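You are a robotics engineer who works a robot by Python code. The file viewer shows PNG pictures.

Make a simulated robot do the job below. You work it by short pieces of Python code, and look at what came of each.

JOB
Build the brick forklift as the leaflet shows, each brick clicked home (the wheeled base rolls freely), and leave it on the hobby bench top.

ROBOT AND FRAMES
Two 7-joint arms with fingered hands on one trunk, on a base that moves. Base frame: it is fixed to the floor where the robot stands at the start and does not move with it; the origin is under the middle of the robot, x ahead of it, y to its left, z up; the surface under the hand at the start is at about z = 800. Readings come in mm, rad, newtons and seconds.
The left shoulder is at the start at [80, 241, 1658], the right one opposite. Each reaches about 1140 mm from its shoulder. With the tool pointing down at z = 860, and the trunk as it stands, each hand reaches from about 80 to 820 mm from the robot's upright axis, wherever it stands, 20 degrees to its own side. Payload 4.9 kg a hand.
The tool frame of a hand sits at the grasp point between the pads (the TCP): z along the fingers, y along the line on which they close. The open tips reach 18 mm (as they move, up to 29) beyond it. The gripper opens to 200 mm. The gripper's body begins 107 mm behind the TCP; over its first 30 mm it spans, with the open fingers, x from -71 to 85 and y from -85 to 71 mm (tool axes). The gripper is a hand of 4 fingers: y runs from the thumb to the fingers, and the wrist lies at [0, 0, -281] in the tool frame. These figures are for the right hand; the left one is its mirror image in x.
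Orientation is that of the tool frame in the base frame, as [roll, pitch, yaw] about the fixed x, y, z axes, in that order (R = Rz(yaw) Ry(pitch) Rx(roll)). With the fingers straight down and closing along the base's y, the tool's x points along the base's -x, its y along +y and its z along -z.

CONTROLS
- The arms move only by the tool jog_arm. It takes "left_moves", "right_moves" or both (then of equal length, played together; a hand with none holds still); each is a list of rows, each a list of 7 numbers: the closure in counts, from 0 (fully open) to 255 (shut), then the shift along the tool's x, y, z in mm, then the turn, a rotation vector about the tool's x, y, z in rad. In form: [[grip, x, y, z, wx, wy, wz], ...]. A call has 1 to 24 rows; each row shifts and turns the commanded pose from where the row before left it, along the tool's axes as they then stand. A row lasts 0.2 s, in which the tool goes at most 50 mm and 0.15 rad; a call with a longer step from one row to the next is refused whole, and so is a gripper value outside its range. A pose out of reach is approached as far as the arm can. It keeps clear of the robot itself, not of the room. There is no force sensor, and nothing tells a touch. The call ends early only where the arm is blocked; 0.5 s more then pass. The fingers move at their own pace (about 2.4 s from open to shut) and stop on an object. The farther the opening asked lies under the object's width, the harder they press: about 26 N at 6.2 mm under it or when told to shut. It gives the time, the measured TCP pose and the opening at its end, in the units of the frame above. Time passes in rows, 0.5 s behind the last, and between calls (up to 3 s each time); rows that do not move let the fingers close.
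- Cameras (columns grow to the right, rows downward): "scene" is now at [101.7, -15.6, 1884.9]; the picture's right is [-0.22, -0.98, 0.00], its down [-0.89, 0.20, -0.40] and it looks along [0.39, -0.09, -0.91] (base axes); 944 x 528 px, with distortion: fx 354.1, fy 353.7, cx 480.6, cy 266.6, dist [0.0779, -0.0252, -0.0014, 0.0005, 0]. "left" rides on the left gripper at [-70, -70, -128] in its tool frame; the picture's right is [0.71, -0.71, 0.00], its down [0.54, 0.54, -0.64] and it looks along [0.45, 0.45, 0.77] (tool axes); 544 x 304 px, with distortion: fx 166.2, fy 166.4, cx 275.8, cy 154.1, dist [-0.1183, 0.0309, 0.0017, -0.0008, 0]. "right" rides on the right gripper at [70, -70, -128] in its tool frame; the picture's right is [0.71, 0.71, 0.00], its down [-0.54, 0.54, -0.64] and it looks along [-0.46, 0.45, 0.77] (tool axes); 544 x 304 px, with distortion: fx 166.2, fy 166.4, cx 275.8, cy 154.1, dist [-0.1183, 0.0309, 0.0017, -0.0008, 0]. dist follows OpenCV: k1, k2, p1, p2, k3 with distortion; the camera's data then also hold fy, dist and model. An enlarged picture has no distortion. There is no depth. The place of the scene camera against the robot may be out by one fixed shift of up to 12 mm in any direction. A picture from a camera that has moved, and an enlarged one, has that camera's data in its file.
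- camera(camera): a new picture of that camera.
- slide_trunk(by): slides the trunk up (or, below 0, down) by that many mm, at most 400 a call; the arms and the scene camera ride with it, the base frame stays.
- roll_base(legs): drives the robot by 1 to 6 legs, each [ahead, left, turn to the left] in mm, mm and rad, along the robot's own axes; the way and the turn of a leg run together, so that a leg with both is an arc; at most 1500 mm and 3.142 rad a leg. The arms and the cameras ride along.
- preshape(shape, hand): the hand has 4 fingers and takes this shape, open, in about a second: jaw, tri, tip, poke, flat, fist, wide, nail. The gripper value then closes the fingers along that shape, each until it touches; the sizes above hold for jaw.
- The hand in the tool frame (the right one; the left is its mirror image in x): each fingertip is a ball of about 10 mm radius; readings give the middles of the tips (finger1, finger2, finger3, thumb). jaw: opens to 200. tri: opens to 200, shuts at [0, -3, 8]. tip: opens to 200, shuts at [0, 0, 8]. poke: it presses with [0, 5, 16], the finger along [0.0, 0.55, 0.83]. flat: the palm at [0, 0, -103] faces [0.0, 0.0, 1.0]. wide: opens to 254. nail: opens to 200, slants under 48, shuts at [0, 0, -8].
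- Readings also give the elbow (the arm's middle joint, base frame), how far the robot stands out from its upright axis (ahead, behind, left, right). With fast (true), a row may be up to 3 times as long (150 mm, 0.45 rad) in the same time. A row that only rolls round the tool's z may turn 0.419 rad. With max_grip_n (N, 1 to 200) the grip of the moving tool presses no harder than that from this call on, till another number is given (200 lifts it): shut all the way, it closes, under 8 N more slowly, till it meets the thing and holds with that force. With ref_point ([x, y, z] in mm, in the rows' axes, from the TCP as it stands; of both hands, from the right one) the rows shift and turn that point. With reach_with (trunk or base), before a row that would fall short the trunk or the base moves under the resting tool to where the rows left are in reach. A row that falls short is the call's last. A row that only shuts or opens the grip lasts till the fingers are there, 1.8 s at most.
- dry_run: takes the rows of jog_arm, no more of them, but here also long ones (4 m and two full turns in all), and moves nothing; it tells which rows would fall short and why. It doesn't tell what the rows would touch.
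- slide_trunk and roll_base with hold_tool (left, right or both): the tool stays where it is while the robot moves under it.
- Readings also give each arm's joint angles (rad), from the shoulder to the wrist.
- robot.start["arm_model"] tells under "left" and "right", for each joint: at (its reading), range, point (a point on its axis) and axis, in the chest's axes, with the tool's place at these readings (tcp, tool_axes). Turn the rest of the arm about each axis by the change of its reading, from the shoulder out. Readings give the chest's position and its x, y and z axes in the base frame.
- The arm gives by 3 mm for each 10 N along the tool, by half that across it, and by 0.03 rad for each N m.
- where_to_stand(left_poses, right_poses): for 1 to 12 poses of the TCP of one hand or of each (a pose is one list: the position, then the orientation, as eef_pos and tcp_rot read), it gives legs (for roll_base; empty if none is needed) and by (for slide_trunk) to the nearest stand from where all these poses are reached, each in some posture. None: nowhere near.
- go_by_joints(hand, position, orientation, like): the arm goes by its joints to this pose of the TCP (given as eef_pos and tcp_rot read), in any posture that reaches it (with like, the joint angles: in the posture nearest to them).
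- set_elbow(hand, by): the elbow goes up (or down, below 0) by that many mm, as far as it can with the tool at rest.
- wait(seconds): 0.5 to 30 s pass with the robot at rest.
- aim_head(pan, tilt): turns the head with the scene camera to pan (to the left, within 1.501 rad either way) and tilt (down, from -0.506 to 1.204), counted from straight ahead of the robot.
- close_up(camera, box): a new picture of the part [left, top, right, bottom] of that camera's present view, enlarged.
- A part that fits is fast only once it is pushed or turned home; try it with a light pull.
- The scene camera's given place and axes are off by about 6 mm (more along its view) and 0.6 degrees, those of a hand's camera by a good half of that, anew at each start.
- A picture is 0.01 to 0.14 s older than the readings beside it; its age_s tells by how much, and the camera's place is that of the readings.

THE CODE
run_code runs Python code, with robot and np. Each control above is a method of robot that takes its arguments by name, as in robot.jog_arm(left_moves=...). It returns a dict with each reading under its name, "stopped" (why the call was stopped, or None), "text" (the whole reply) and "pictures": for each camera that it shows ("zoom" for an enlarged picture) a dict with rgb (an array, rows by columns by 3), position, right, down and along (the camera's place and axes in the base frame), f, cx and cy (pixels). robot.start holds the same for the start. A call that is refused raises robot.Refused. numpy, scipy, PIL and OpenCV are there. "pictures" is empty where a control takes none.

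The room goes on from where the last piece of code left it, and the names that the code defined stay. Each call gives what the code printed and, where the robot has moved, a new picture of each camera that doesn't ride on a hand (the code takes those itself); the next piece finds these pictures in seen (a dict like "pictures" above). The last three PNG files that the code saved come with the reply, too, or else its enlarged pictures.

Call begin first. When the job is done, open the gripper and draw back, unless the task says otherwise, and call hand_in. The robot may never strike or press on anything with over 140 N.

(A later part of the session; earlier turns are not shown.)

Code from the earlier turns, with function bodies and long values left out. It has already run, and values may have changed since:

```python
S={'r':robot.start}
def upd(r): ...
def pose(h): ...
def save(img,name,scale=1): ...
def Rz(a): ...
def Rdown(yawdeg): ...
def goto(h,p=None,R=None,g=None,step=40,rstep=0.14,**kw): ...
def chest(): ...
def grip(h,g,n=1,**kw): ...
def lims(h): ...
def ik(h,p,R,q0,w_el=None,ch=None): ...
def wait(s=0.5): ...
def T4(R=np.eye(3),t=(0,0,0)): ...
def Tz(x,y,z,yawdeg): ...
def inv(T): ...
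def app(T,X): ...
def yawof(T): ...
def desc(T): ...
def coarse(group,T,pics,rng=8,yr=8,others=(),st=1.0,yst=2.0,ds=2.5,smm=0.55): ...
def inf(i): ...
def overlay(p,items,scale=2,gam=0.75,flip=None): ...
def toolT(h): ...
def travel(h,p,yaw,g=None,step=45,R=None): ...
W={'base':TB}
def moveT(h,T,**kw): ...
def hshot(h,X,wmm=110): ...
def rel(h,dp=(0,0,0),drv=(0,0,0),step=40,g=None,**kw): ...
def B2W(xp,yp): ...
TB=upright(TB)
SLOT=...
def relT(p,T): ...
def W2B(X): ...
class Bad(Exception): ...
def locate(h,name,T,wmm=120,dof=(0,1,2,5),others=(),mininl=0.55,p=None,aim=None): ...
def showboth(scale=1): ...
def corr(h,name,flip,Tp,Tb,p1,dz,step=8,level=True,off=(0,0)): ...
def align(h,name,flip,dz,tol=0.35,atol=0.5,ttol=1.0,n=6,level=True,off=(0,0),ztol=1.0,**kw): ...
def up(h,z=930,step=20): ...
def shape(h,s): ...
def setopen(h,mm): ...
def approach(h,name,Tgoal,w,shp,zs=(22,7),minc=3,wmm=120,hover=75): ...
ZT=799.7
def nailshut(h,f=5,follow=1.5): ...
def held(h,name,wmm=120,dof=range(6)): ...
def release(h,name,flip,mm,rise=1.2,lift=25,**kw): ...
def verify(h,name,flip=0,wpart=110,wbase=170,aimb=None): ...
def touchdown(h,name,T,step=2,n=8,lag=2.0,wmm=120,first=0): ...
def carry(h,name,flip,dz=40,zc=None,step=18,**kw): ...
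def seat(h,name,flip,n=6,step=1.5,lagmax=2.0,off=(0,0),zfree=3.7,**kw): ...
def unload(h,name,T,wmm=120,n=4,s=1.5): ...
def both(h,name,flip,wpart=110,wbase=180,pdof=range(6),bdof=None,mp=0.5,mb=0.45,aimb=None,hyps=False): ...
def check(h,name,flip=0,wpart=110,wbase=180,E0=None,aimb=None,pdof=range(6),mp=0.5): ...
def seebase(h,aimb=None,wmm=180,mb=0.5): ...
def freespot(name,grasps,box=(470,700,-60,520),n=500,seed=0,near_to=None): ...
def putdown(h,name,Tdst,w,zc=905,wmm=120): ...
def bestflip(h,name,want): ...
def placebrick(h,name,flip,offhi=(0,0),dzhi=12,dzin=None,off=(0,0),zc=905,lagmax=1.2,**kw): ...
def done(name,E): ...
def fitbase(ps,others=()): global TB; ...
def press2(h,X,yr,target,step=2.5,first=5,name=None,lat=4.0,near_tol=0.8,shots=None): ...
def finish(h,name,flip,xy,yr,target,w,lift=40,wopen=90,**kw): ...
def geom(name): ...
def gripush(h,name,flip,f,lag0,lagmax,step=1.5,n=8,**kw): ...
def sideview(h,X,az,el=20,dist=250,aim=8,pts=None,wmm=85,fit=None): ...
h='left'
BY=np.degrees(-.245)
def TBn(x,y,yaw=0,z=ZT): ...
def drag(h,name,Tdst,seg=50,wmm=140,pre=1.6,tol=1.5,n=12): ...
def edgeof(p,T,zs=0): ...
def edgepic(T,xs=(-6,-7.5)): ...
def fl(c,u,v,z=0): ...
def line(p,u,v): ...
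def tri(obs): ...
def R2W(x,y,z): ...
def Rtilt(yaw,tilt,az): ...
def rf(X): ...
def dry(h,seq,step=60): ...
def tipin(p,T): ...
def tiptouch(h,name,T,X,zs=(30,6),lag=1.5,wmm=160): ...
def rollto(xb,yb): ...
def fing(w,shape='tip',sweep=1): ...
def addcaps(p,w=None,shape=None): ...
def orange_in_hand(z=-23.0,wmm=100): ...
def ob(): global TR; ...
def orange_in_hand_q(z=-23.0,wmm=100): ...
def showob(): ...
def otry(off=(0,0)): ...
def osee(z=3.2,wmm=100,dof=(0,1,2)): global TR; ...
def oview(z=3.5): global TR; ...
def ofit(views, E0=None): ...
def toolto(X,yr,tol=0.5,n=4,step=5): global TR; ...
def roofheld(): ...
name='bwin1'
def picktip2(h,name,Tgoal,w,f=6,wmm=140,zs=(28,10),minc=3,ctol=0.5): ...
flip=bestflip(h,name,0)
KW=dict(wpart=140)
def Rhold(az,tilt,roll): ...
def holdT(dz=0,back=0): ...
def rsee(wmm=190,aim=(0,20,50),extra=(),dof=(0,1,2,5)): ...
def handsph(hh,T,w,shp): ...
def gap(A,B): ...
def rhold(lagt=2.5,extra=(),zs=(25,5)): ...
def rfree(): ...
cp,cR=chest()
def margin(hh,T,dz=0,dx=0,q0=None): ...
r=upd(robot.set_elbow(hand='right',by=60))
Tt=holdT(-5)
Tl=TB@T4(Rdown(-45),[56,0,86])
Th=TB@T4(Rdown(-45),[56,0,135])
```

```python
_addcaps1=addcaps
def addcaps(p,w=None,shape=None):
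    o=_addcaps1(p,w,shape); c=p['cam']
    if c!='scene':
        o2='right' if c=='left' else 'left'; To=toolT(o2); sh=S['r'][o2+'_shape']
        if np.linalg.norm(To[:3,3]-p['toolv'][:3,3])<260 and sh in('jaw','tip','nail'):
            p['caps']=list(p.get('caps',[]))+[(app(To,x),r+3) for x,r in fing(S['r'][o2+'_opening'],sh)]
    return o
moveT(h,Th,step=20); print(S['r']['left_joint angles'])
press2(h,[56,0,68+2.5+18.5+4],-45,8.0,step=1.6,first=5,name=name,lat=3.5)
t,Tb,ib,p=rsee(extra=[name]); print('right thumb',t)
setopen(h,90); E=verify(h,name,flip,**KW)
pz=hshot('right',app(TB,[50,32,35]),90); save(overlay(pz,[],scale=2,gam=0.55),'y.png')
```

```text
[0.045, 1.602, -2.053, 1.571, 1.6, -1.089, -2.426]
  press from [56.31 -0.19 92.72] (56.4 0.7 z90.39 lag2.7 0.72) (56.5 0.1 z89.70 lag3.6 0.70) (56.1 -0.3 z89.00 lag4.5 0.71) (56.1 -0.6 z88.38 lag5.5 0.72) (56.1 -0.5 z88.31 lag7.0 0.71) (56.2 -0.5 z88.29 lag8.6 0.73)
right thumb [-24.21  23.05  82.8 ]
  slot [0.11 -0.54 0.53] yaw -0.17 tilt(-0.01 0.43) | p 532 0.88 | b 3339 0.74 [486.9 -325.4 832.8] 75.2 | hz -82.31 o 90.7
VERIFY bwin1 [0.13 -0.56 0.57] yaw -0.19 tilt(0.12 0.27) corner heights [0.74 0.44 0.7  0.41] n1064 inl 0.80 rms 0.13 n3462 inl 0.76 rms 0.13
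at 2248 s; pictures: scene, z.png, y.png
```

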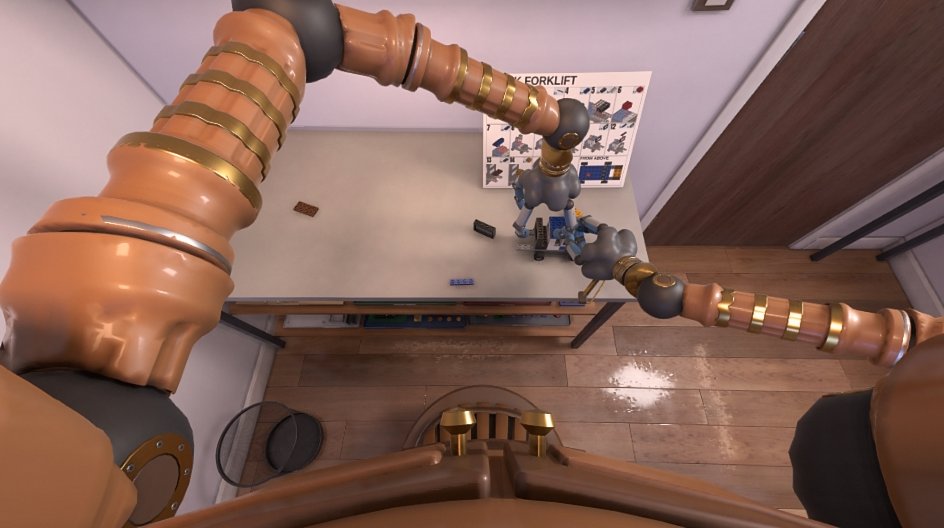

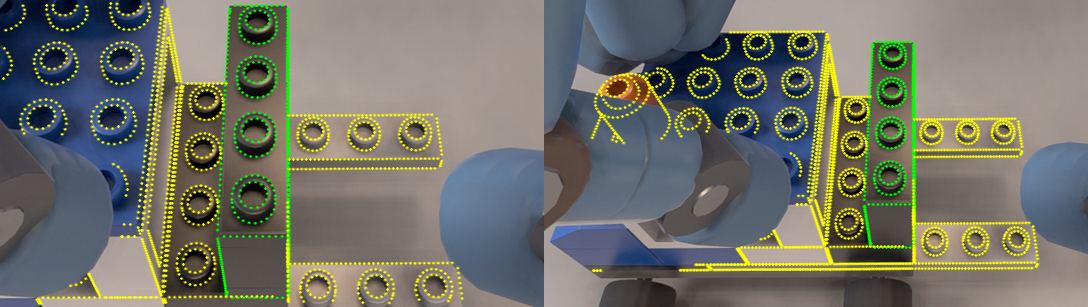

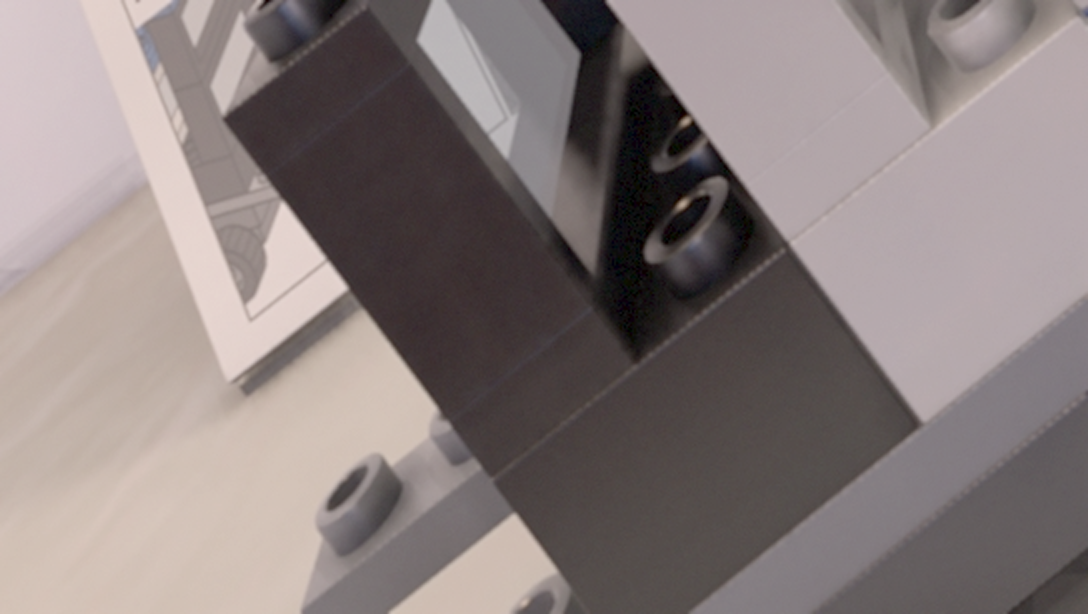

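```python
done(name,E); up(h,1000); X=B2W(560,60); travel(h,[X[0],X[1],1010],yawof(TB)+30)
rfree(); rel('right',TB[:3,:3]@np.array([-20,45,0.]),step=15); wait(0.5)
A=handsph('right',inv(TB)@toolT('right'),0,'jaw'); print([gap(A,handsph('left',T4(Rdown(0),[56,0,z]),62,'tip')) for z in (107,140,170)],S['r']['right_joint angles'])
name='bwin2'
T=picktip2(h,name,T4(Rdown(176),[0,0,43]),76,f=6)
```

```text
BUILT ['black34', 'black24', 'greyL', 'greyR', 'blue2', 'blue1', 'whiteB', 'blackB', 'red', 'slope', 'wwinB', 'wwinA', 'wwin4', 'roof', 'orange', 'bwin1']
[66.42457631158642, 66.5406864465147, 69.75675898871046] [1.595, 1.347, -2.567, 2.391, -0.628, -0.661, 1.571]
clear [(22.2, 'greyR'), (27.3, 'leaflet'), (28.2, 'greyL')]
q [0.283, 1.623, -2.124, 1.644, 1.587, -1.016, -0.785]
seen [577.89 -142.44 799.70] yaw -41.22 tilt(0.00 0.00) n529 inl 0.87 rms 0.10
 servo [577.18 -142.80 800.68] yaw -41.37 tilt(0.00 0.00) n529 inl 0.84 rms 0.12 err [-0.28 -1.29 -0.56] [ 0.18  0.11 -0.07]
 servo [577.55 -143.48 799.80] yaw -41.35 tilt(0.00 0.00) n529 inl 0.84 rms 0.12 err [-0.27  0.24  0.45] [ 0.19  0.01 -0.05]
 servo [577.15 -143.42 800.27] yaw -41.39 tilt(0.00 0.00) n529 inl 0.83 rms 0.13 err [-0.65 -0.58  0.3 ] [-0.38  0.08 -0.04]
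down [0.20 -0.41 -43.15] yaw -175.96 tilt(0.19 -0.30) n521 inl 0.86 rms 0.13 [-0.34 -0.64  0.15]
shut [0.35 0.02 -42.16] yaw -176.38 tilt(0.14 -0.53) n495 inl 0.83 rms 0.14 61.3 [[-119.1, -0.2, 5.6], [0.1, 40.2, 8.2], [116.0, 0.4, 5.9], [-0.4, -39.2, 8.2]]
held [0.41 0.02 -42.21] yaw -176.38 tilt(0.06 -0.49) n495 inl 0.81 rms 0.14 z 811.8 61.3
at 2275 s; pictures: scene, z.png
```

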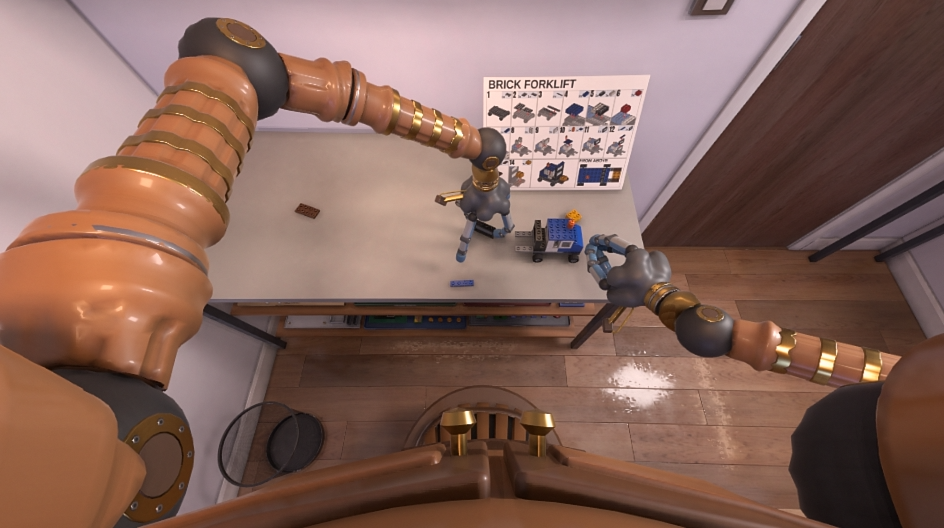

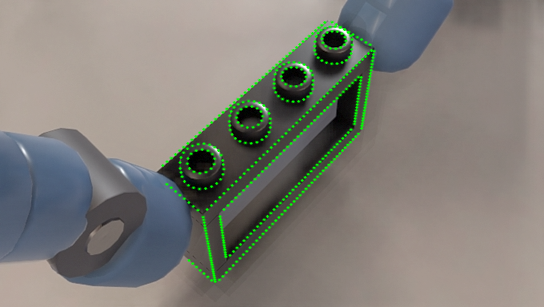

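```python
flip=bestflip(h,name,0); up(h,1000,step=10)
E,Tp,Tb,p1=carry(h,name,flip,zc=1000,**KW)
corr(h,name,flip,Tp,Tb,p1,25,step=10)
E,Tp,Tb,p1=align(h,name,flip,25,tol=1.0,atol=0.8,ttol=1.0,n=2,ztol=2,**KW)
corr(h,name,flip,Tp,Tb,p1,12,step=5)
E,Tp,Tb,p1=align(h,name,flip,12,tol=1.0,atol=0.6,ttol=1.0,n=2,ztol=2,**KW)
S['E']=align(h,name,flip,5.8,n=6,tol=0.4,atol=0.4,**KW)
E,Tp,Tb,p1=seat(h,name,flip,n=4,lagmax=1.0,**KW); showboth()
```

```text
clear at slot [(23.4, 'bwin1'), (26.9, 'roof'), (32.2, 'wwin4'), (35.9, 'orange')] yaw 71.57622328691205
q [0.063, 1.606, -2.007, 1.587, 1.59, -1.126, -1.705]
  slot [-3.80 0.52 61.46] yaw -0.25 tilt(0.47 -0.07) | p 494 0.84 | b 2943 0.60 [486.5 -321.4 833.7] 75.3 | hz -42.68 o 61.3
  slot [0.40 0.53 24.66] yaw 0.42 tilt(0.18 0.50) | p 495 0.82 | b 3029 0.56 [486.3 -321.3 832.6] 75.4 | hz -42.89 o 60.2
  slot [1.13 -0.69 12.09] yaw -0.49 tilt(-0.37 0.43) | p 495 0.80 | b 3174 0.65 [486.7 -320.9 833.0] 75.4 | hz -42.80 o 60.2
  slot [0.19 -0.10 12.15] yaw -0.38 tilt(-0.28 -0.02) | p 495 0.80 | b 3095 0.63 [487.1 -321.8 834.0] 75.4 | hz -42.77 o 60.2
  slot [0.14 -0.11 12.11] yaw -0.40 tilt(-0.28 -0.02) | p 495 0.81 | b 3055 0.62 [487.1 -321.9 834.0] 75.4 | hz -42.79 o 60.2
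  slot [-0.62 0.91 5.78] yaw 0.75 tilt(0.06 -0.93) | p 495 0.82 | b 3446 0.64 [488.4 -322.4 831.3] 75.3 | hz -42.38 o 61.9
  slot [-0.67 -0.16 6.75] yaw 0.20 tilt(0.07 -0.07) | p 495 0.82 | b 3338 0.64 [485.9 -321.5 831.2] 75.2 | hz -42.33 o 61.9
  slot [0.85 -0.23 5.48] yaw -0.67 tilt(-0.08 0.66) | p 495 0.81 | b 3345 0.66 [487.1 -321.1 832.5] 75.2 | hz -42.67 o 60.4
  slot [-0.44 0.17 5.60] yaw 0.50 tilt(0.09 0.01) | p 495 0.81 | b 3295 0.65 [486.9 -322.6 832.6] 75.2 | hz -42.63 o 60.4
  slot [-0.48 0.16 5.60] yaw 0.06 tilt(0.01 0.01) | p 495 0.80 | b 3243 0.65 [487.2 -321.7 832.8] 75.2 | hz -42.62 o 60.4
  slot [0.44 -0.87 5.57] yaw -0.04 tilt(0.02 -0.16) | p 495 0.82 | b 3479 0.66 [487.7 -320.8 832.0] 75.2 | hz -42.75 o 60.4
  slot [0.44 0.06 4.72] yaw 0.05 tilt(0.01 0.02) | p 495 0.83 | b 3317 0.64 [487.3 -322.3 833.0] 75.2 | hz -42.66 o 60.4
      lag 0.6
  slot [-0.13 0.23 3.09] yaw -0.06 tilt(0.73 -0.12) | p 495 0.82 | b 3305 0.66 [486.3 -321.9 833.1] 75.1 | hz -42.49 o 60.4
      lag 0.3
  slot [-0.08 0.22 3.04] yaw -0.09 tilt(0.72 -0.02) | p 495 0.83 | b 3404 0.65 [486.1 -322.0 833.1] 75.1 | hz -42.28 o 60.4
      lag 1.5
at 2294 s; pictures: scene, z.png
```

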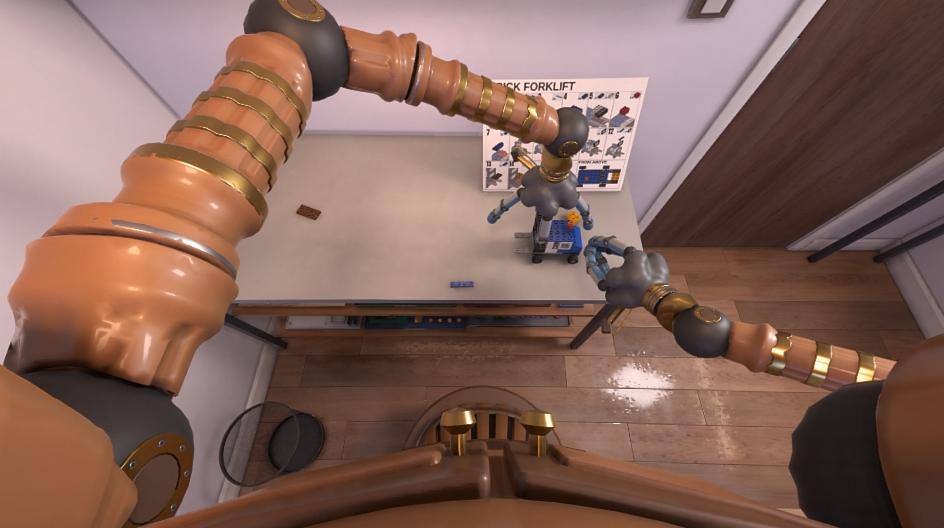

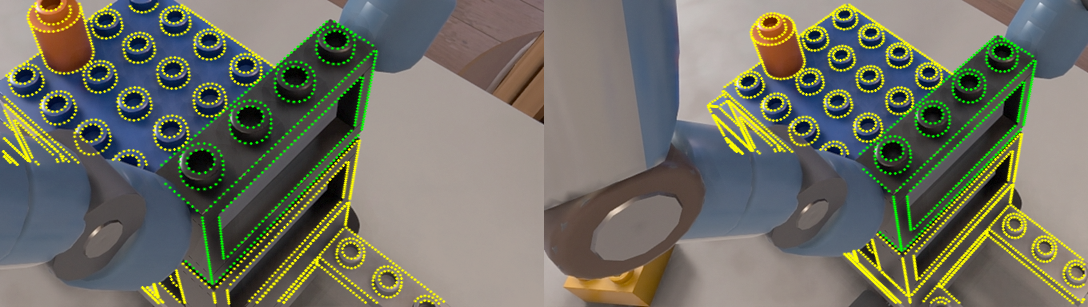

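```python
rel(h,[0,0,-0.8]); S['E']=both(h,name,flip,**KW)
E=release(h,name,flip,78,rise=2.0,lift=45,**KW)[0]
if np.abs(E[:2,3]).max()>1.0 or E[2,3]>3.8 or np.degrees(np.hypot(E[0,2],E[1,2]))>4: showboth(); raise Bad('look')
W[name]=TB@T4(t=SLOT[name])@E@T4(Rz(np.radians(flip)))
up(h,1030); X=B2W(560,-20); travel(h,[X[0],X[1],1030],yawof(TB)-30); shape(h,'jaw'); grip(h,255,2,max_grip_n=200); wait(1.5)
Tt=holdT(35,10); r=goto('right',Tt[:3,3],Tt[:3,:3],step=15); print(r['right_joint angles'])
rhold(2.5,extra=[name]); print(S['r']['right_joint angles'])
```

```text
slot [-0.06 0.09 2.81] yaw -0.12 tilt(1.69 -0.19) | p 496 0.82 | b 3502 0.65 [486.2 -322.5 833.0] 75.2 | hz -41.52 o 61.0
  slot [-0.13 0.12 2.70] yaw -0.14 tilt(1.88 -0.34) | p 529 0.80 | b 3339 0.70 [486.8 -323.0 832.7] 75.3 | hz -87.15 o 77.6
[1.447, 1.265, -2.442, 2.293, -0.466, -0.695, 1.508]
rhold [-23.13  23.8   89.29] (-23.7 24.7 85.0 lag -0.2 th [-8.7, 8.2]) (-23.7 24.6 83.6 lag -0.2 th [-8.7, 8.2]) (-23.7 24.5 83.1 lag 0.9 th [-8.7, 8.2]) (-23.7 24.5 82.6 lag 1.8 th [-8.0, 7.3]) (-23.7 24.6 82.3 lag 3.0 th [-8.0, 7.3]) n2071 inl 0.51 rms 0.20
[1.452, 1.178, -2.456, 2.185, -0.513, -0.648, 1.508]
at 2324 s; pictures: scene, z.png
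```

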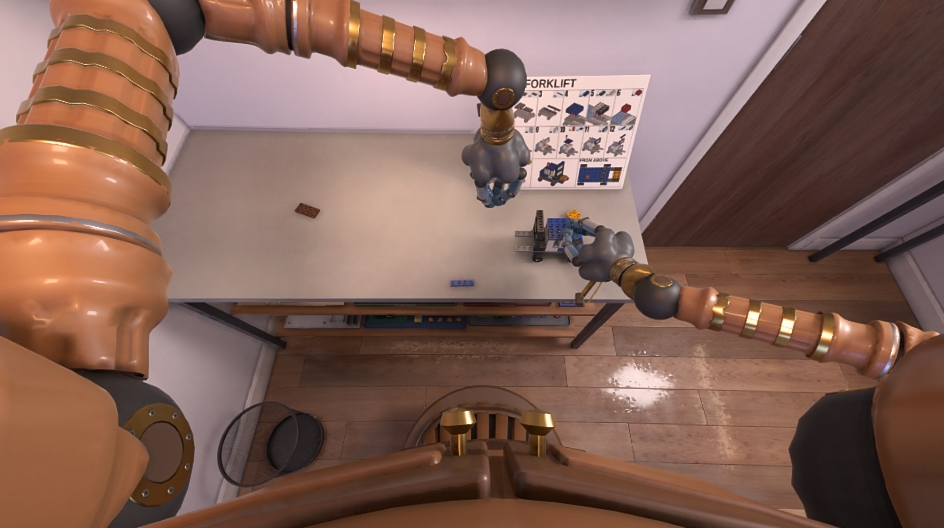

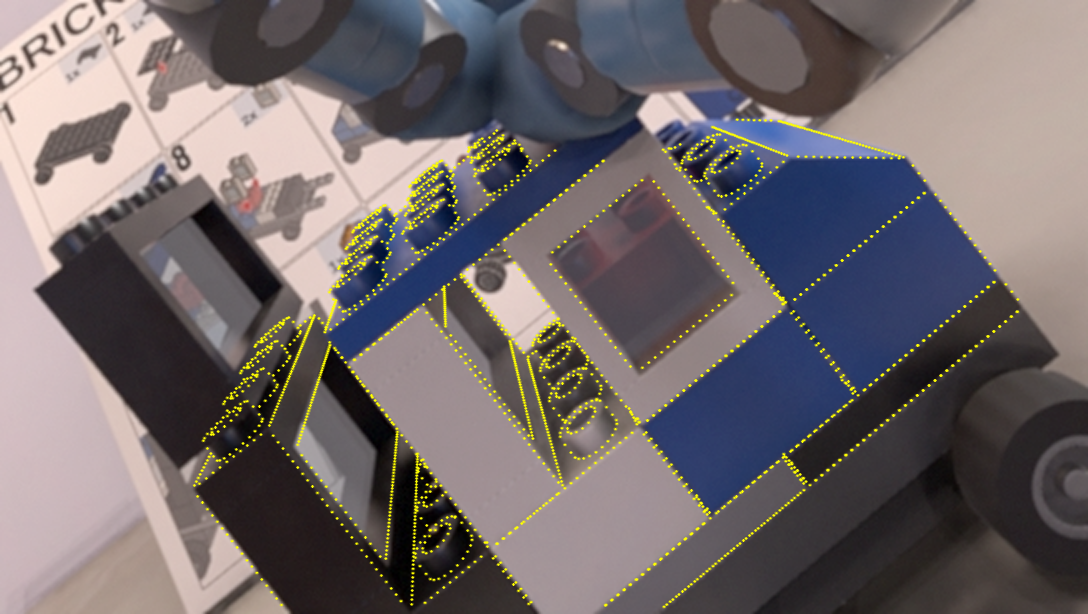

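```python
Th=TB@T4(Rdown(-45),[56,0,170]); moveT(h,Th,step=20); print(S['r']['left_joint angles'])
press2(h,[56.4,0,106.4+2.7+20+3],-45,8.5,step=1.6,first=4.5,name=name,lat=3.5)
t,Tb,ib,p=rsee(extra=[name]); print('right thumb',t)
setopen(h,90); E=verify(h,name,flip,**KW)
pz=hshot('right',app(TB,[56,32,62]),130); save(overlay(pz,[],scale=2,gam=0.5),'y.png')
```

```text
[0.087, 1.571, -1.937, 1.587, 1.562, -1.204, -2.443]
  press from [ 56.37  -0.74 132.29] (56.7 -0.6 z130.08 lag2.3 0.70) (56.7 -0.6 z129.92 lag3.7 0.70) (56.3 -0.5 z129.54 lag5.0 0.69) (55.7 -0.7 z127.28 lag4.3 0.71) (55.8 -0.8 z127.04 lag5.7 0.71) (55.8 -0.8 z127.05 lag7.3 0.70) (55.8 -0.7 z126.86 lag8.7 0.72)
right thumb [-23.7   24.79  81.98]
  slot [0.09 -0.43 0.38] yaw -0.19 tilt(-0.07 0.61) | p 391 0.87 | b 3504 0.73 [488.1 -321.7 833.1] 75.2 | hz -81.20 o 89.1
VERIFY bwin2 [0.17 -0.54 0.61] yaw -0.20 tilt(0.01 0.52) corner heights [0.89 0.32 0.89 0.32] n669 inl 0.80 rms 0.13 n3499 inl 0.73 rms 0.14
at 2343 s; pictures: scene, z.png, y.png
```

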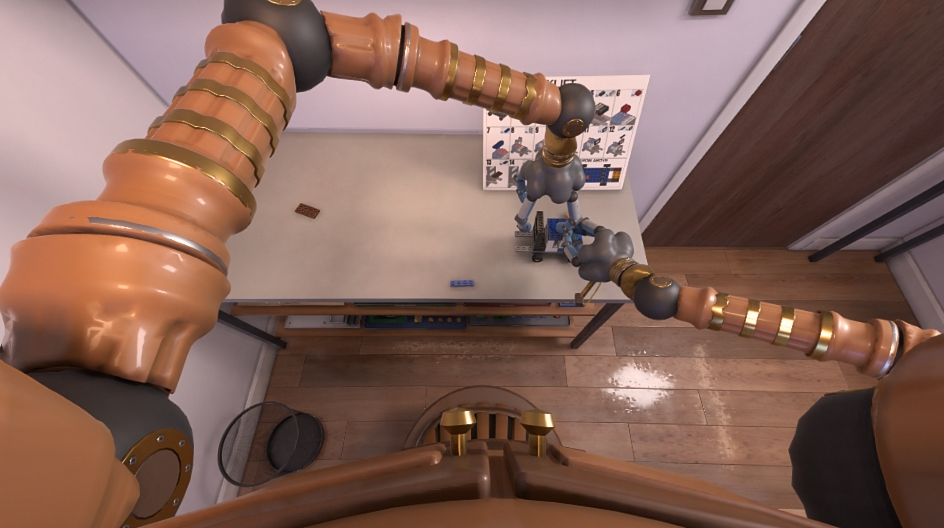

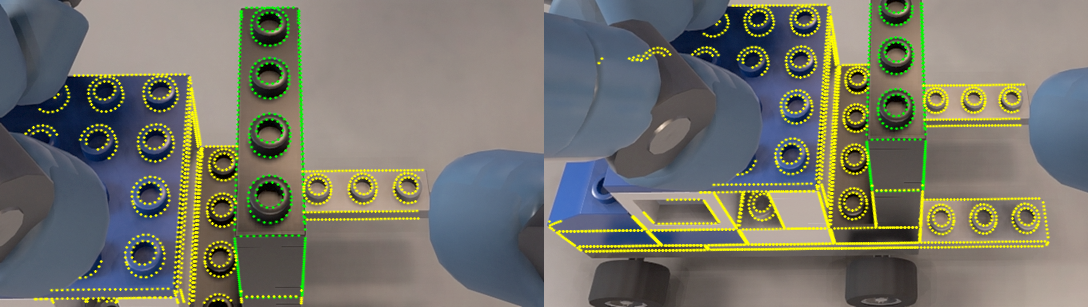

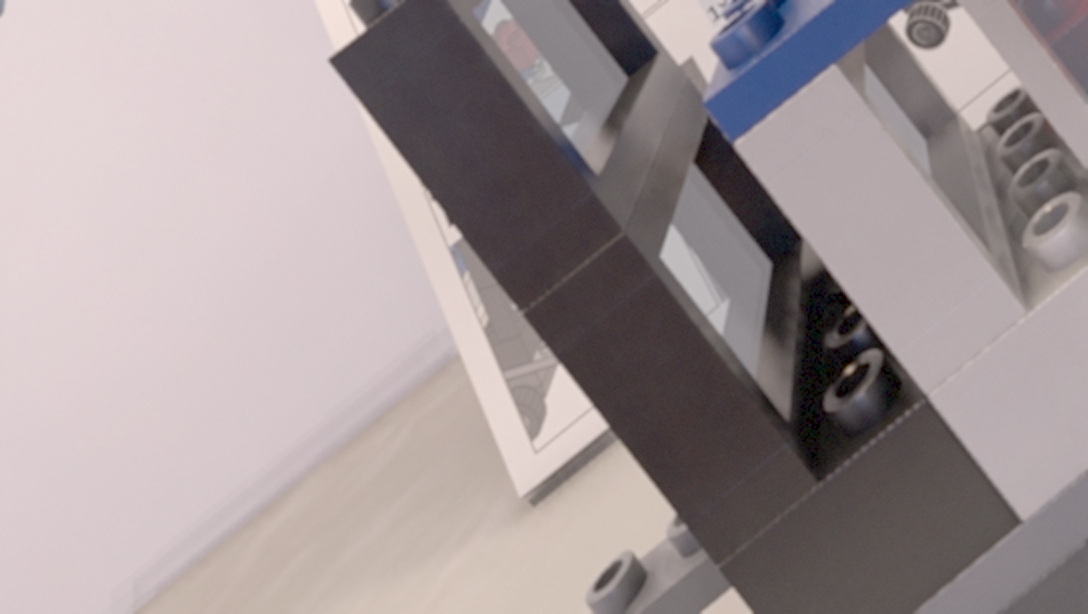

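```python
done(name,E); up(h,1030); X=B2W(520,40); travel(h,[X[0],X[1],1020],yawof(TB)+40)
rfree(); rel('right',TB[:3,:3]@np.array([-20,30,0.]),step=15)
name='blue14'; print(desc(W[name]),W2B(W[name][:3,3]))
Tg=T4(Rdown(180),[0,0,28.0])
T,p,dp=approach(h,name,Tg,28,'tip',zs=(25,6),wmm=130)
T,p=touchdown(h,name,T,step=1.5,n=8,lag=1.0,wmm=130,first=4); W[name]=T; print(S['r'][h+'_fingertips'])
save(overlay(p,[(name,T,(0,255,0))],scale=1),'z.png')
```

```text
BUILT ['black34', 'black24', 'greyL', 'greyR', 'blue2', 'blue1', 'whiteB', 'blackB', 'red', 'slope', 'wwinB', 'wwinA', 'wwin4', 'roof', 'orange', 'bwin1', 'bwin2']
[440.24 -46.50 799.70] yaw -11.60 tilt(0.00 0.00) [438.37  61.67 799.7 ]
clear [(105.6, 'greyL'), (133.3, 'bwin1'), (133.3, 'bwin2')]
q [0.55, 1.468, -2.093, 2.103, 1.192, -1.182, 0.127]
seen [439.64 -46.94 799.70] yaw -11.58 tilt(0.00 0.00) n340 inl 0.86 rms 0.10
 servo [439.23 -45.49 800.92] yaw -11.73 tilt(0.00 0.00) n310 inl 0.94 rms 0.07 err [-0.88 -0.13  0.45] [0.06 0.18 0.01]
 servo [439.72 -46.95 800.80] yaw -11.73 tilt(0.00 0.00) n205 inl 0.91 rms 0.09 err [-0.08 -0.69 -0.69] [ 0.09  0.04 -0.06]
  down 27.7 [-0.29 1.00 -29.28] yaw -180.00 tilt(-0.13 -0.06) n189 inl 0.89 rms 0.08 29.3 830.9
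[[-146.2, -0.4, -12.4], [-0.4, 24.2, 7.9], [143.1, 0.0, -11.3], [0.5, -23.9, 7.3]]
at 2364 s; pictures: scene, z.png
```

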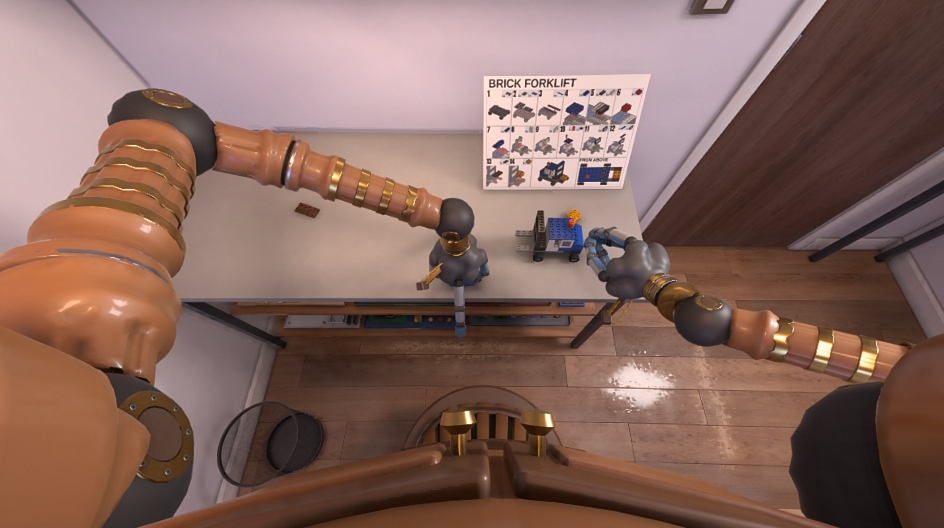

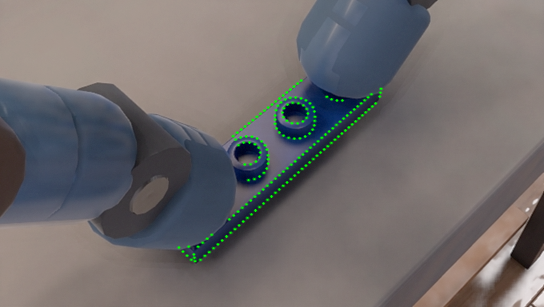

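```python
T,p=drag(h,name,TBn(455,130,-15),seg=36,tol=4,wmm=130)
T,p=drag(h,name,TBn(490,175,-80),seg=25,tol=4,wmm=130)
T,p=drag(h,name,TBn(570,185,-90),seg=40,tol=4,wmm=130)
rel(h,[0,0,5],step=1.5); rel(h,[0,0,30],step=10); wait(0.5); T,i,p=locate(h,name,T,130); W[name]=Tz(*T[:2,3],ZT,yawof(T)); print(desc(T),W2B(T[:3,3]),S['r']['left_joint angles'])
```

```text
start [-0.27 1.76 -29.40] yaw 179.96 tilt(-0.13 -0.18)
  drag [443.02  89.17 801.16] 0.8 [3.17 7.72 -27.20] yaw -172.67 tilt(-0.21 -0.21) n204 inl 0.86 rms 0.07
Traceback (most recent call last):
  File "code199", line 1, in <module>
    T,p=drag(h,name,TBn(455,130,-15),seg=36,tol=4,wmm=130)
        ~~~~^^^^^^^^^^^^^^^^^^^^^^^^^^^^^^^^^^^^^^^^^^^^^^
  File "code139", line 8, in drag
    T,i,p=locate(h,name,toolT(h)@Rl,wmm,dof=(0,1,2,5)); W[name]=Tz(*T[:2,3],ZT,yawof(T)); Rl=inv(p['toolv'])@T
          ~~~~~~^^^^^^^^^^^^^^^^^^^^^^^^^^^^^^^^^^^^^^
  File "code46", line 26, in locate
    save(overlay(p,[(name,T1,(255,0,0))],scale=2),'z.png'); raise Bad('bad fit %s %s'%(desc(T1),inf(i)))
                                                            ^^^^^^^^^^^^^^^^^^^^^^^^^^^^^^^^^^^^^^^^^^^^
Bad: bad fit [464.45 12.52 799.41] yaw -22.48 tilt(0.14 0.06) n248 inl 0.40 rms 0.17
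at 2369 s; pictures: scene, z.png
```

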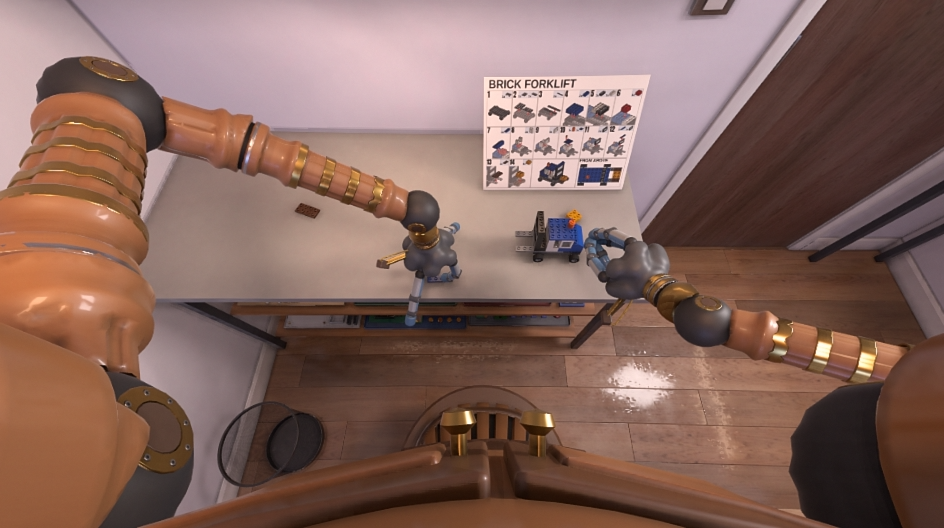

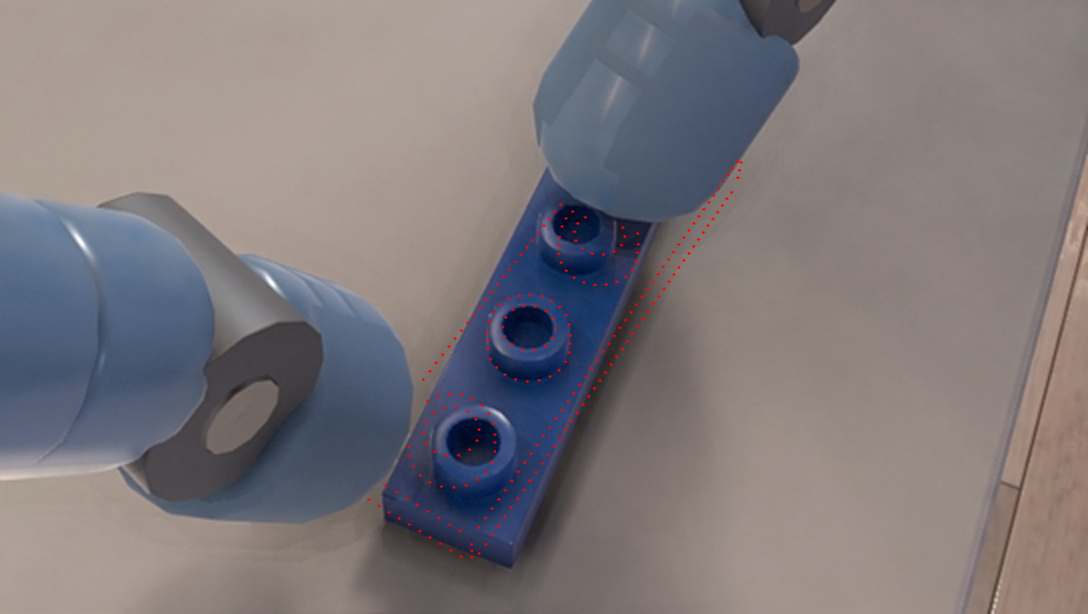

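```python
p,nm,T=S['last']; rel(h,[0,0,6],step=2); rel(h,[0,0,30],step=10); wait(0.5)
T0=Tz(*T[:2,3],ZT,yawof(T)+9); p=hshot(h,app(T0,[0,0,5]),150); T,sc=coarse(name,T0,p,rng=9,yr=8,smm=0.45); T,i,p=locate(h,name,T,p=p); W[name]=Tz(*T[:2,3],ZT,yawof(T)); print(desc(T),inf(i),W2B(T[:3,3]),yawof(T)-BY)
Tg=T4(Rdown(180),[-24,0,20.5])
T,p,dp=approach(h,name,Tg,20,'tip',zs=(25,6),wmm=130)
rel(h,[dp[0],dp[1],dp[2]-6],step=3); wait(0.5); T,i,p=locate(h,name,T,130); print(desc(relT(p,T)),inf(i))
d=T[:3,:3]@np.array([12.,0,0]); rel(h,d,step=3); wait(0.5); T[:3,3]+=d*0.4; T,i,p=locate(h,name,T,130,mininl=0.45); print(desc(relT(p,T)),inf(i)); Rl=inv(p['toolv'])@T
for k in range(3):
    rel(h,p['toolv'][:3,:3]@np.array([30.,0,0])*[1,1,0],step=6); wait(0.5); T,i,p=locate(h,name,toolT(h)@Rl,130,mininl=0.45); Rl=inv(p['toolv'])@T; print(desc(relT(p,T)),inf(i),W2B(T[:3,3]))
rel(h,p['toolv'][:3,:3]@np.array([-5.,0,0])); rel(h,[0,0,40],step=10); wait(0.5); T,i,p=locate(h,name,T,130); W[name]=Tz(*T[:2,3],ZT,yawof(T)); print(desc(T),W2B(T[:3,3]))
save(overlay(p,[(name,T,(0,255,0))],scale=1),'z.png')
```

```text
[465.95 11.74 800.06] yaw -11.92 tilt(0.00 0.00) n340 inl 0.80 rms 0.11 [449.19 124.41 800.06] 2.1141394735018686
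clear [(160.4, 'greyL'), (190.6, 'greyR'), (197.6, 'bwin1')]
q [0.66, 1.534, -2.183, 2.171, 1.159, -1.096, 0.086]
seen [467.11 12.62 799.70] yaw -11.96 tilt(0.00 0.00) n340 inl 0.89 rms 0.11
 servo [467.41 11.71 798.84] yaw -12.15 tilt(0.00 0.00) n107 inl 0.95 rms 0.07 err [-0.97  0.5   1.12] [-0.37 -0.19 -0.37]
 servo [467.25 12.30 799.21] yaw -12.10 tilt(0.00 0.00) n173 inl 0.93 rms 0.09 err [ 0.26 -0.64  0.07] [0.08 0.21 0.09]
[-23.85 -1.10 -19.85] yaw -179.84 tilt(-0.17 0.15) n196 inl 0.92 rms 0.09
[-15.80 -0.55 -19.55] yaw 179.04 tilt(-0.15 0.12) n145 inl 0.95 rms 0.09
[-15.40 -0.13 -20.31] yaw 179.14 tilt(-0.13 0.22) n139 inl 0.92 rms 0.10 [482.71 124.75 799.69]
[-15.70 0.24 -20.07] yaw 179.20 tilt(-0.08 0.24) n142 inl 0.91 rms 0.10 [513.13 125.97 799.7 ]
[-15.30 -0.11 -20.61] yaw 179.13 tilt(0.05 0.34) n138 inl 0.88 rms 0.10 [541.95 126.39 798.42]
[558.43 -8.43 798.79] yaw -12.81 tilt(-0.19 -0.17) [543.8  127.27 798.79]
at 2389 s; pictures: scene, z.png
```

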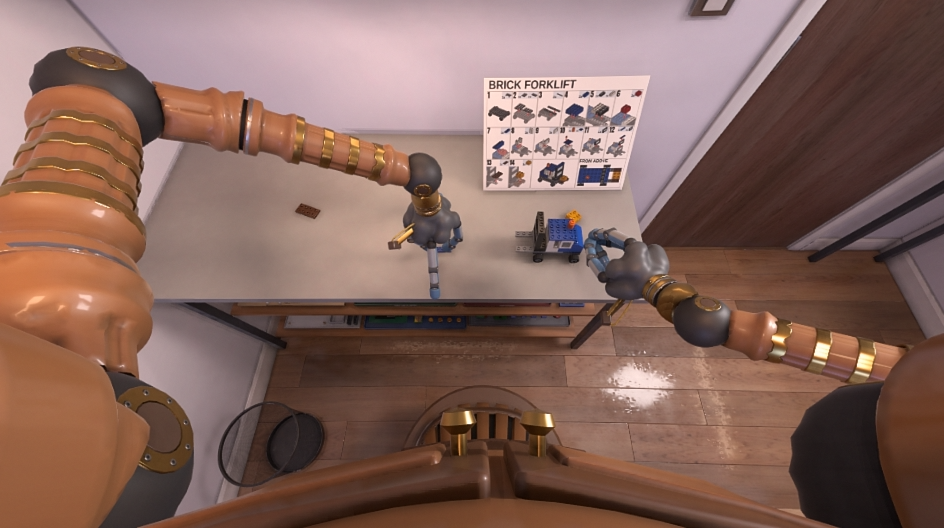

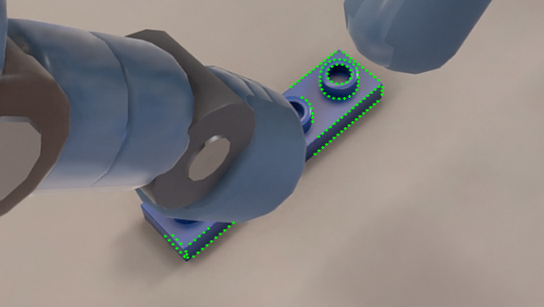

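```python
Tg=T4(Rdown(-90),[0,0,5])
T,p,dp=approach(h,name,Tg,26,'nail',zs=(24,8),wmm=120)
T,p=touchdown(h,name,T,step=1.5,n=9,lag=1.6,first=5)
nailshut(h,3.5); print(S['r'][h+'_opening'],S['r'][h+'_fingertips'])
T=unload(h,name,T,n=4)
rel(h,[0,0,8],step=3); wait(1.2); held(h,name); wait(2); held(h,name); p,nm,T=S['last']; save(overlay(p,[(name,T,(0,255,0))],scale=2),'z.png')
```

```text
clear [(55.0, 'greyL'), (58.3, 'greyR'), (100.2, 'base')]
q [0.67, 1.403, -2.019, 1.873, 1.255, -1.201, 1.316]
seen [557.20 -6.69 799.70] yaw -12.84 tilt(0.00 0.00) n340 inl 0.92 rms 0.08
 servo [557.27 -7.98 800.67] yaw -12.85 tilt(0.00 0.00) n220 inl 0.90 rms 0.08 err [-1.    0.3   0.95] [ 0.15 -0.11  0.29]
 servo [558.12 -8.32 799.73] yaw -12.90 tilt(0.00 0.00) n287 inl 0.96 rms 0.08 err [-0.21 -0.53  0.45] [ 0.1   0.3  -0.29]
  down 4.6 [0.21 0.20 -6.40] yaw 89.73 tilt(0.10 0.27) n306 inl 0.93 rms 0.09 25.8 806.9
8.7 [[-131.7, -0.7, -1.7], [0.3, 14.2, -7.9], [136.3, -0.4, -4.9], [-0.2, -14.5, -8.2]]
  unload [-0.38 -0.44 -5.08] yaw 89.90 tilt(0.55 1.20) n245 inl 0.93 rms 0.07 z 798.8 8.7 [[0.3, 14.2, -7.9], [-0.2, -14.5, -8.2]]
  unload [-0.29 -0.53 -4.96] yaw 89.81 tilt(0.33 1.39) n245 inl 0.92 rms 0.07 z 800.7 8.7 [[0.3, 14.2, -7.9], [-0.2, -14.5, -8.2]]
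  unload [-0.29 -0.53 -4.95] yaw 89.80 tilt(0.32 1.39) n244 inl 0.92 rms 0.08 z 802.7 8.7 [[0.3, 14.2, -7.9], [-0.2, -14.5, -8.2]]
  unload [-0.46 -0.36 -5.22] yaw 89.93 tilt(0.53 1.17) n245 inl 0.93 rms 0.08 z 803.1 8.7 [[0.3, 14.2, -7.9], [-0.2, -14.5, -8.2]]
held [-0.31 -0.24 -5.17] yaw 89.62 tilt(0.45 2.29) n244 inl 0.93 rms 0.08 z 813.4 8.6
held [-0.27 -0.26 -5.12] yaw 89.58 tilt(0.40 2.27) n245 inl 0.92 rms 0.08 z 813.5 8.6
at 2418 s; pictures: scene, z.png
```

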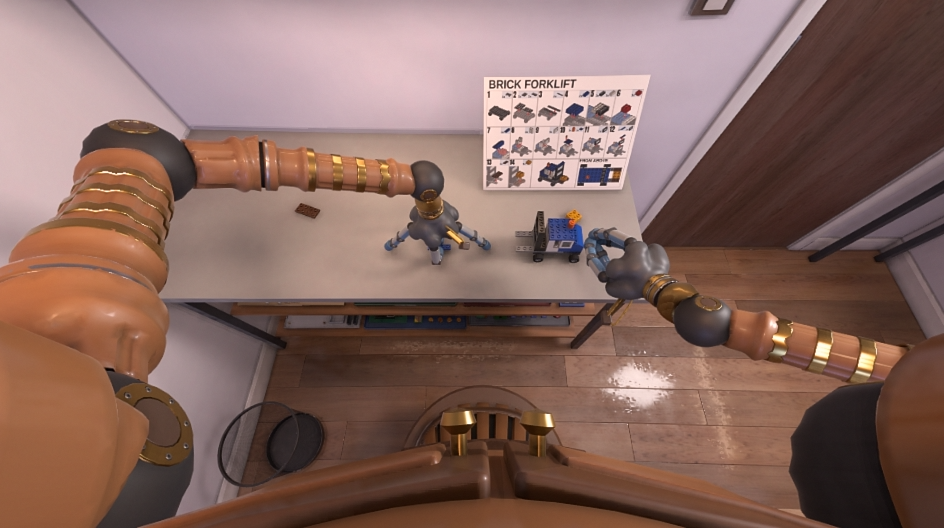

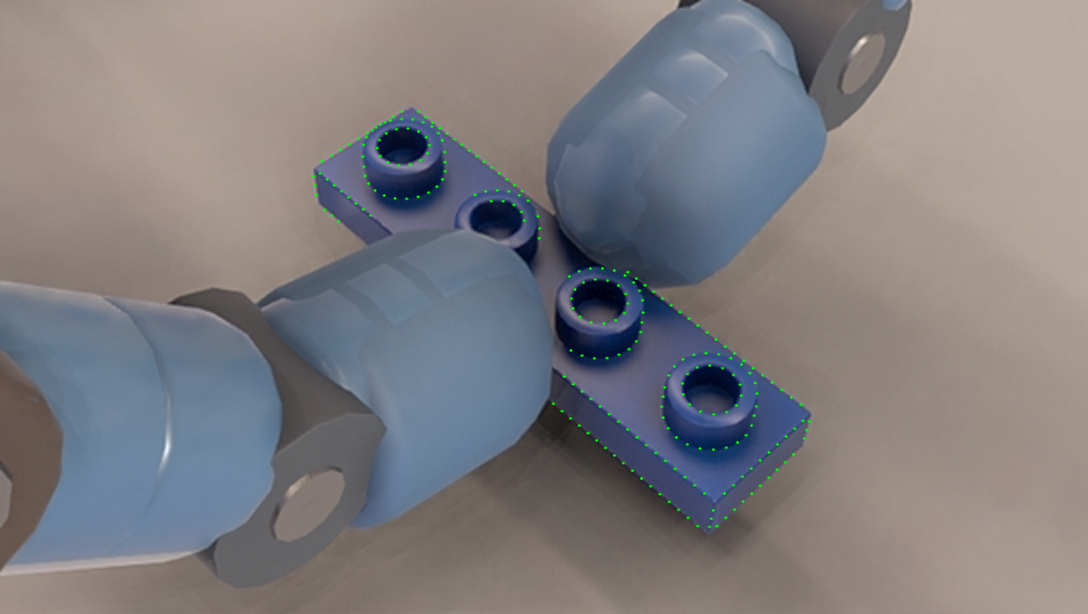

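```python
flip=bestflip(h,name,90); KW=dict(wpart=120); up(h,985,step=8); wait(0.5); held(h,name)
A=handsph('right',inv(TB)@toolT('right'),0,'jaw'); print(gap(A,handsph('left',T4(Rdown(90),[56,0,110]),9,'nail')))
E,Tp,Tb,p1=carry(h,name,flip,zc=985,step=14,**KW)
corr(h,name,flip,Tp,Tb,p1,14,step=6)
E,Tp,Tb,p1=align(h,name,flip,12,tol=1.0,atol=0.6,ttol=1.2,n=2,ztol=2,**KW)
S['E']=align(h,name,flip,5.8,n=6,tol=0.4,atol=0.45,ttol=1.2,**KW)
E,Tp,Tb,p1=seat(h,name,flip,n=4,step=1.2,lagmax=0.7,**KW); showboth()
```

```text
held [-0.40 -0.14 -5.30] yaw 89.88 tilt(0.57 2.07) n244 inl 0.93 rms 0.09 z 981.2 8.7
65.34303770533924
clear at slot [(4.9, 'bwin2'), (34.6, 'roof'), (39.4, 'bwin1'), (40.8, 'wwin4')] yaw 165.29491447491236
q [0.134, 1.464, -1.869, 1.585, 1.463, -1.241, -0.098]
  slot [1.91 -1.72 44.37] yaw 0.17 tilt(0.17 -0.53) | p 245 0.84 | b 4220 0.61 [486.1 -323.2 832.4] 75.2 | hz -4.84 o 8.7
  slot [0.09 0.43 13.56] yaw 0.20 tilt(0.28 -0.08) | p 245 0.87 | b 3968 0.67 [486.5 -323.1 832.6] 75.2 | hz -4.93 o 8.7
  slot [0.08 0.37 13.62] yaw 0.21 tilt(0.24 -0.07) | p 245 0.87 | b 3985 0.67 [486.4 -323.0 832.7] 75.2 | hz -4.94 o 8.7
  slot [0.33 -0.06 6.79] yaw -0.39 tilt(-0.64 -0.15) | p 245 0.84 | b 3953 0.66 [486.2 -323.2 832.4] 75.2 | hz -4.88 o 8.7
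  slot [0.39 -0.01 5.92] yaw -0.38 tilt(-0.41 -0.05) | p 245 0.84 | b 3977 0.62 [485.9 -323.7 832.4] 75.2 | hz -4.89 o 8.7
      lag 0.3
  slot [0.25 -0.26 4.92] yaw -0.41 tilt(-0.42 -0.19) | p 246 0.82 | b 3976 0.63 [486.2 -322.5 832.3] 75.2 | hz -4.87 o 8.7
      lag 0.5
  slot [0.37 0.33 3.66] yaw -0.14 tilt(0.19 0.04) | p 248 0.82 | b 3980 0.62 [485.7 -323.2 832.9] 75.2 | hz -4.66 o 8.8
      lag 0.2
  slot [0.37 0.33 3.49] yaw -0.13 tilt(0.67 -0.05) | p 249 0.84 | b 3965 0.64 [485.7 -323.6 833.0] 75.2 | hz -4.32 o 9.0
      lag 0.9
at 2435 s; pictures: scene, z.png
```

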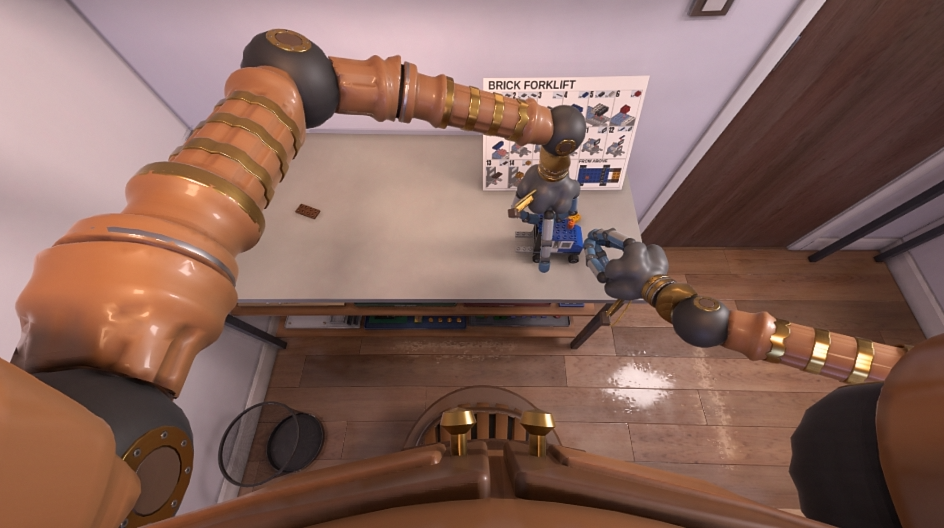

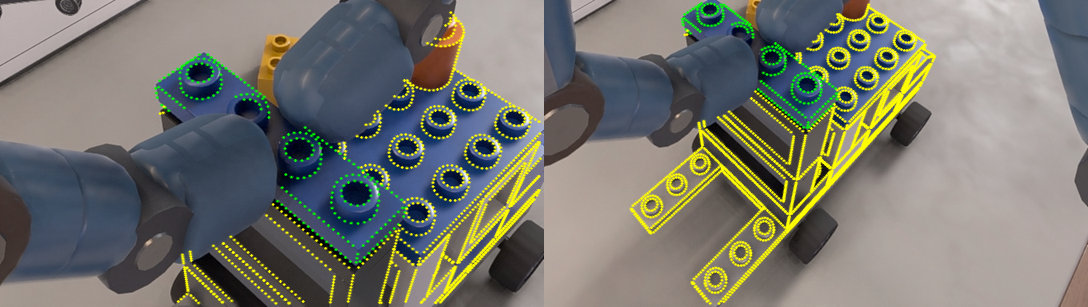

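```python
rel(h,[0,0,-0.9]); S['E']=both(h,name,flip,**KW)
E=release(h,name,flip,30,rise=1.0,lift=30,**KW)[0]; showboth()
pz=hshot('right',app(TB,[56,20,104]),90); save(overlay(pz,[],scale=2,gam=0.6),'y.png')
```

```text
slot [0.29 0.31 3.35] yaw -0.15 tilt(0.33 0.04) | p 254 0.83 | b 3920 0.64 [486.1 -323.6 831.6] 75.3 | hz -4.06 o 9.5
  slot [0.17 0.31 3.22] yaw 0.02 tilt(0.68 0.21) | p 233 0.91 | b 4603 0.65 [485.4 -322.8 832.3] 75.1 | hz -33.19 o 30.7
at 2442 s; pictures: scene, z.png, y.png
```

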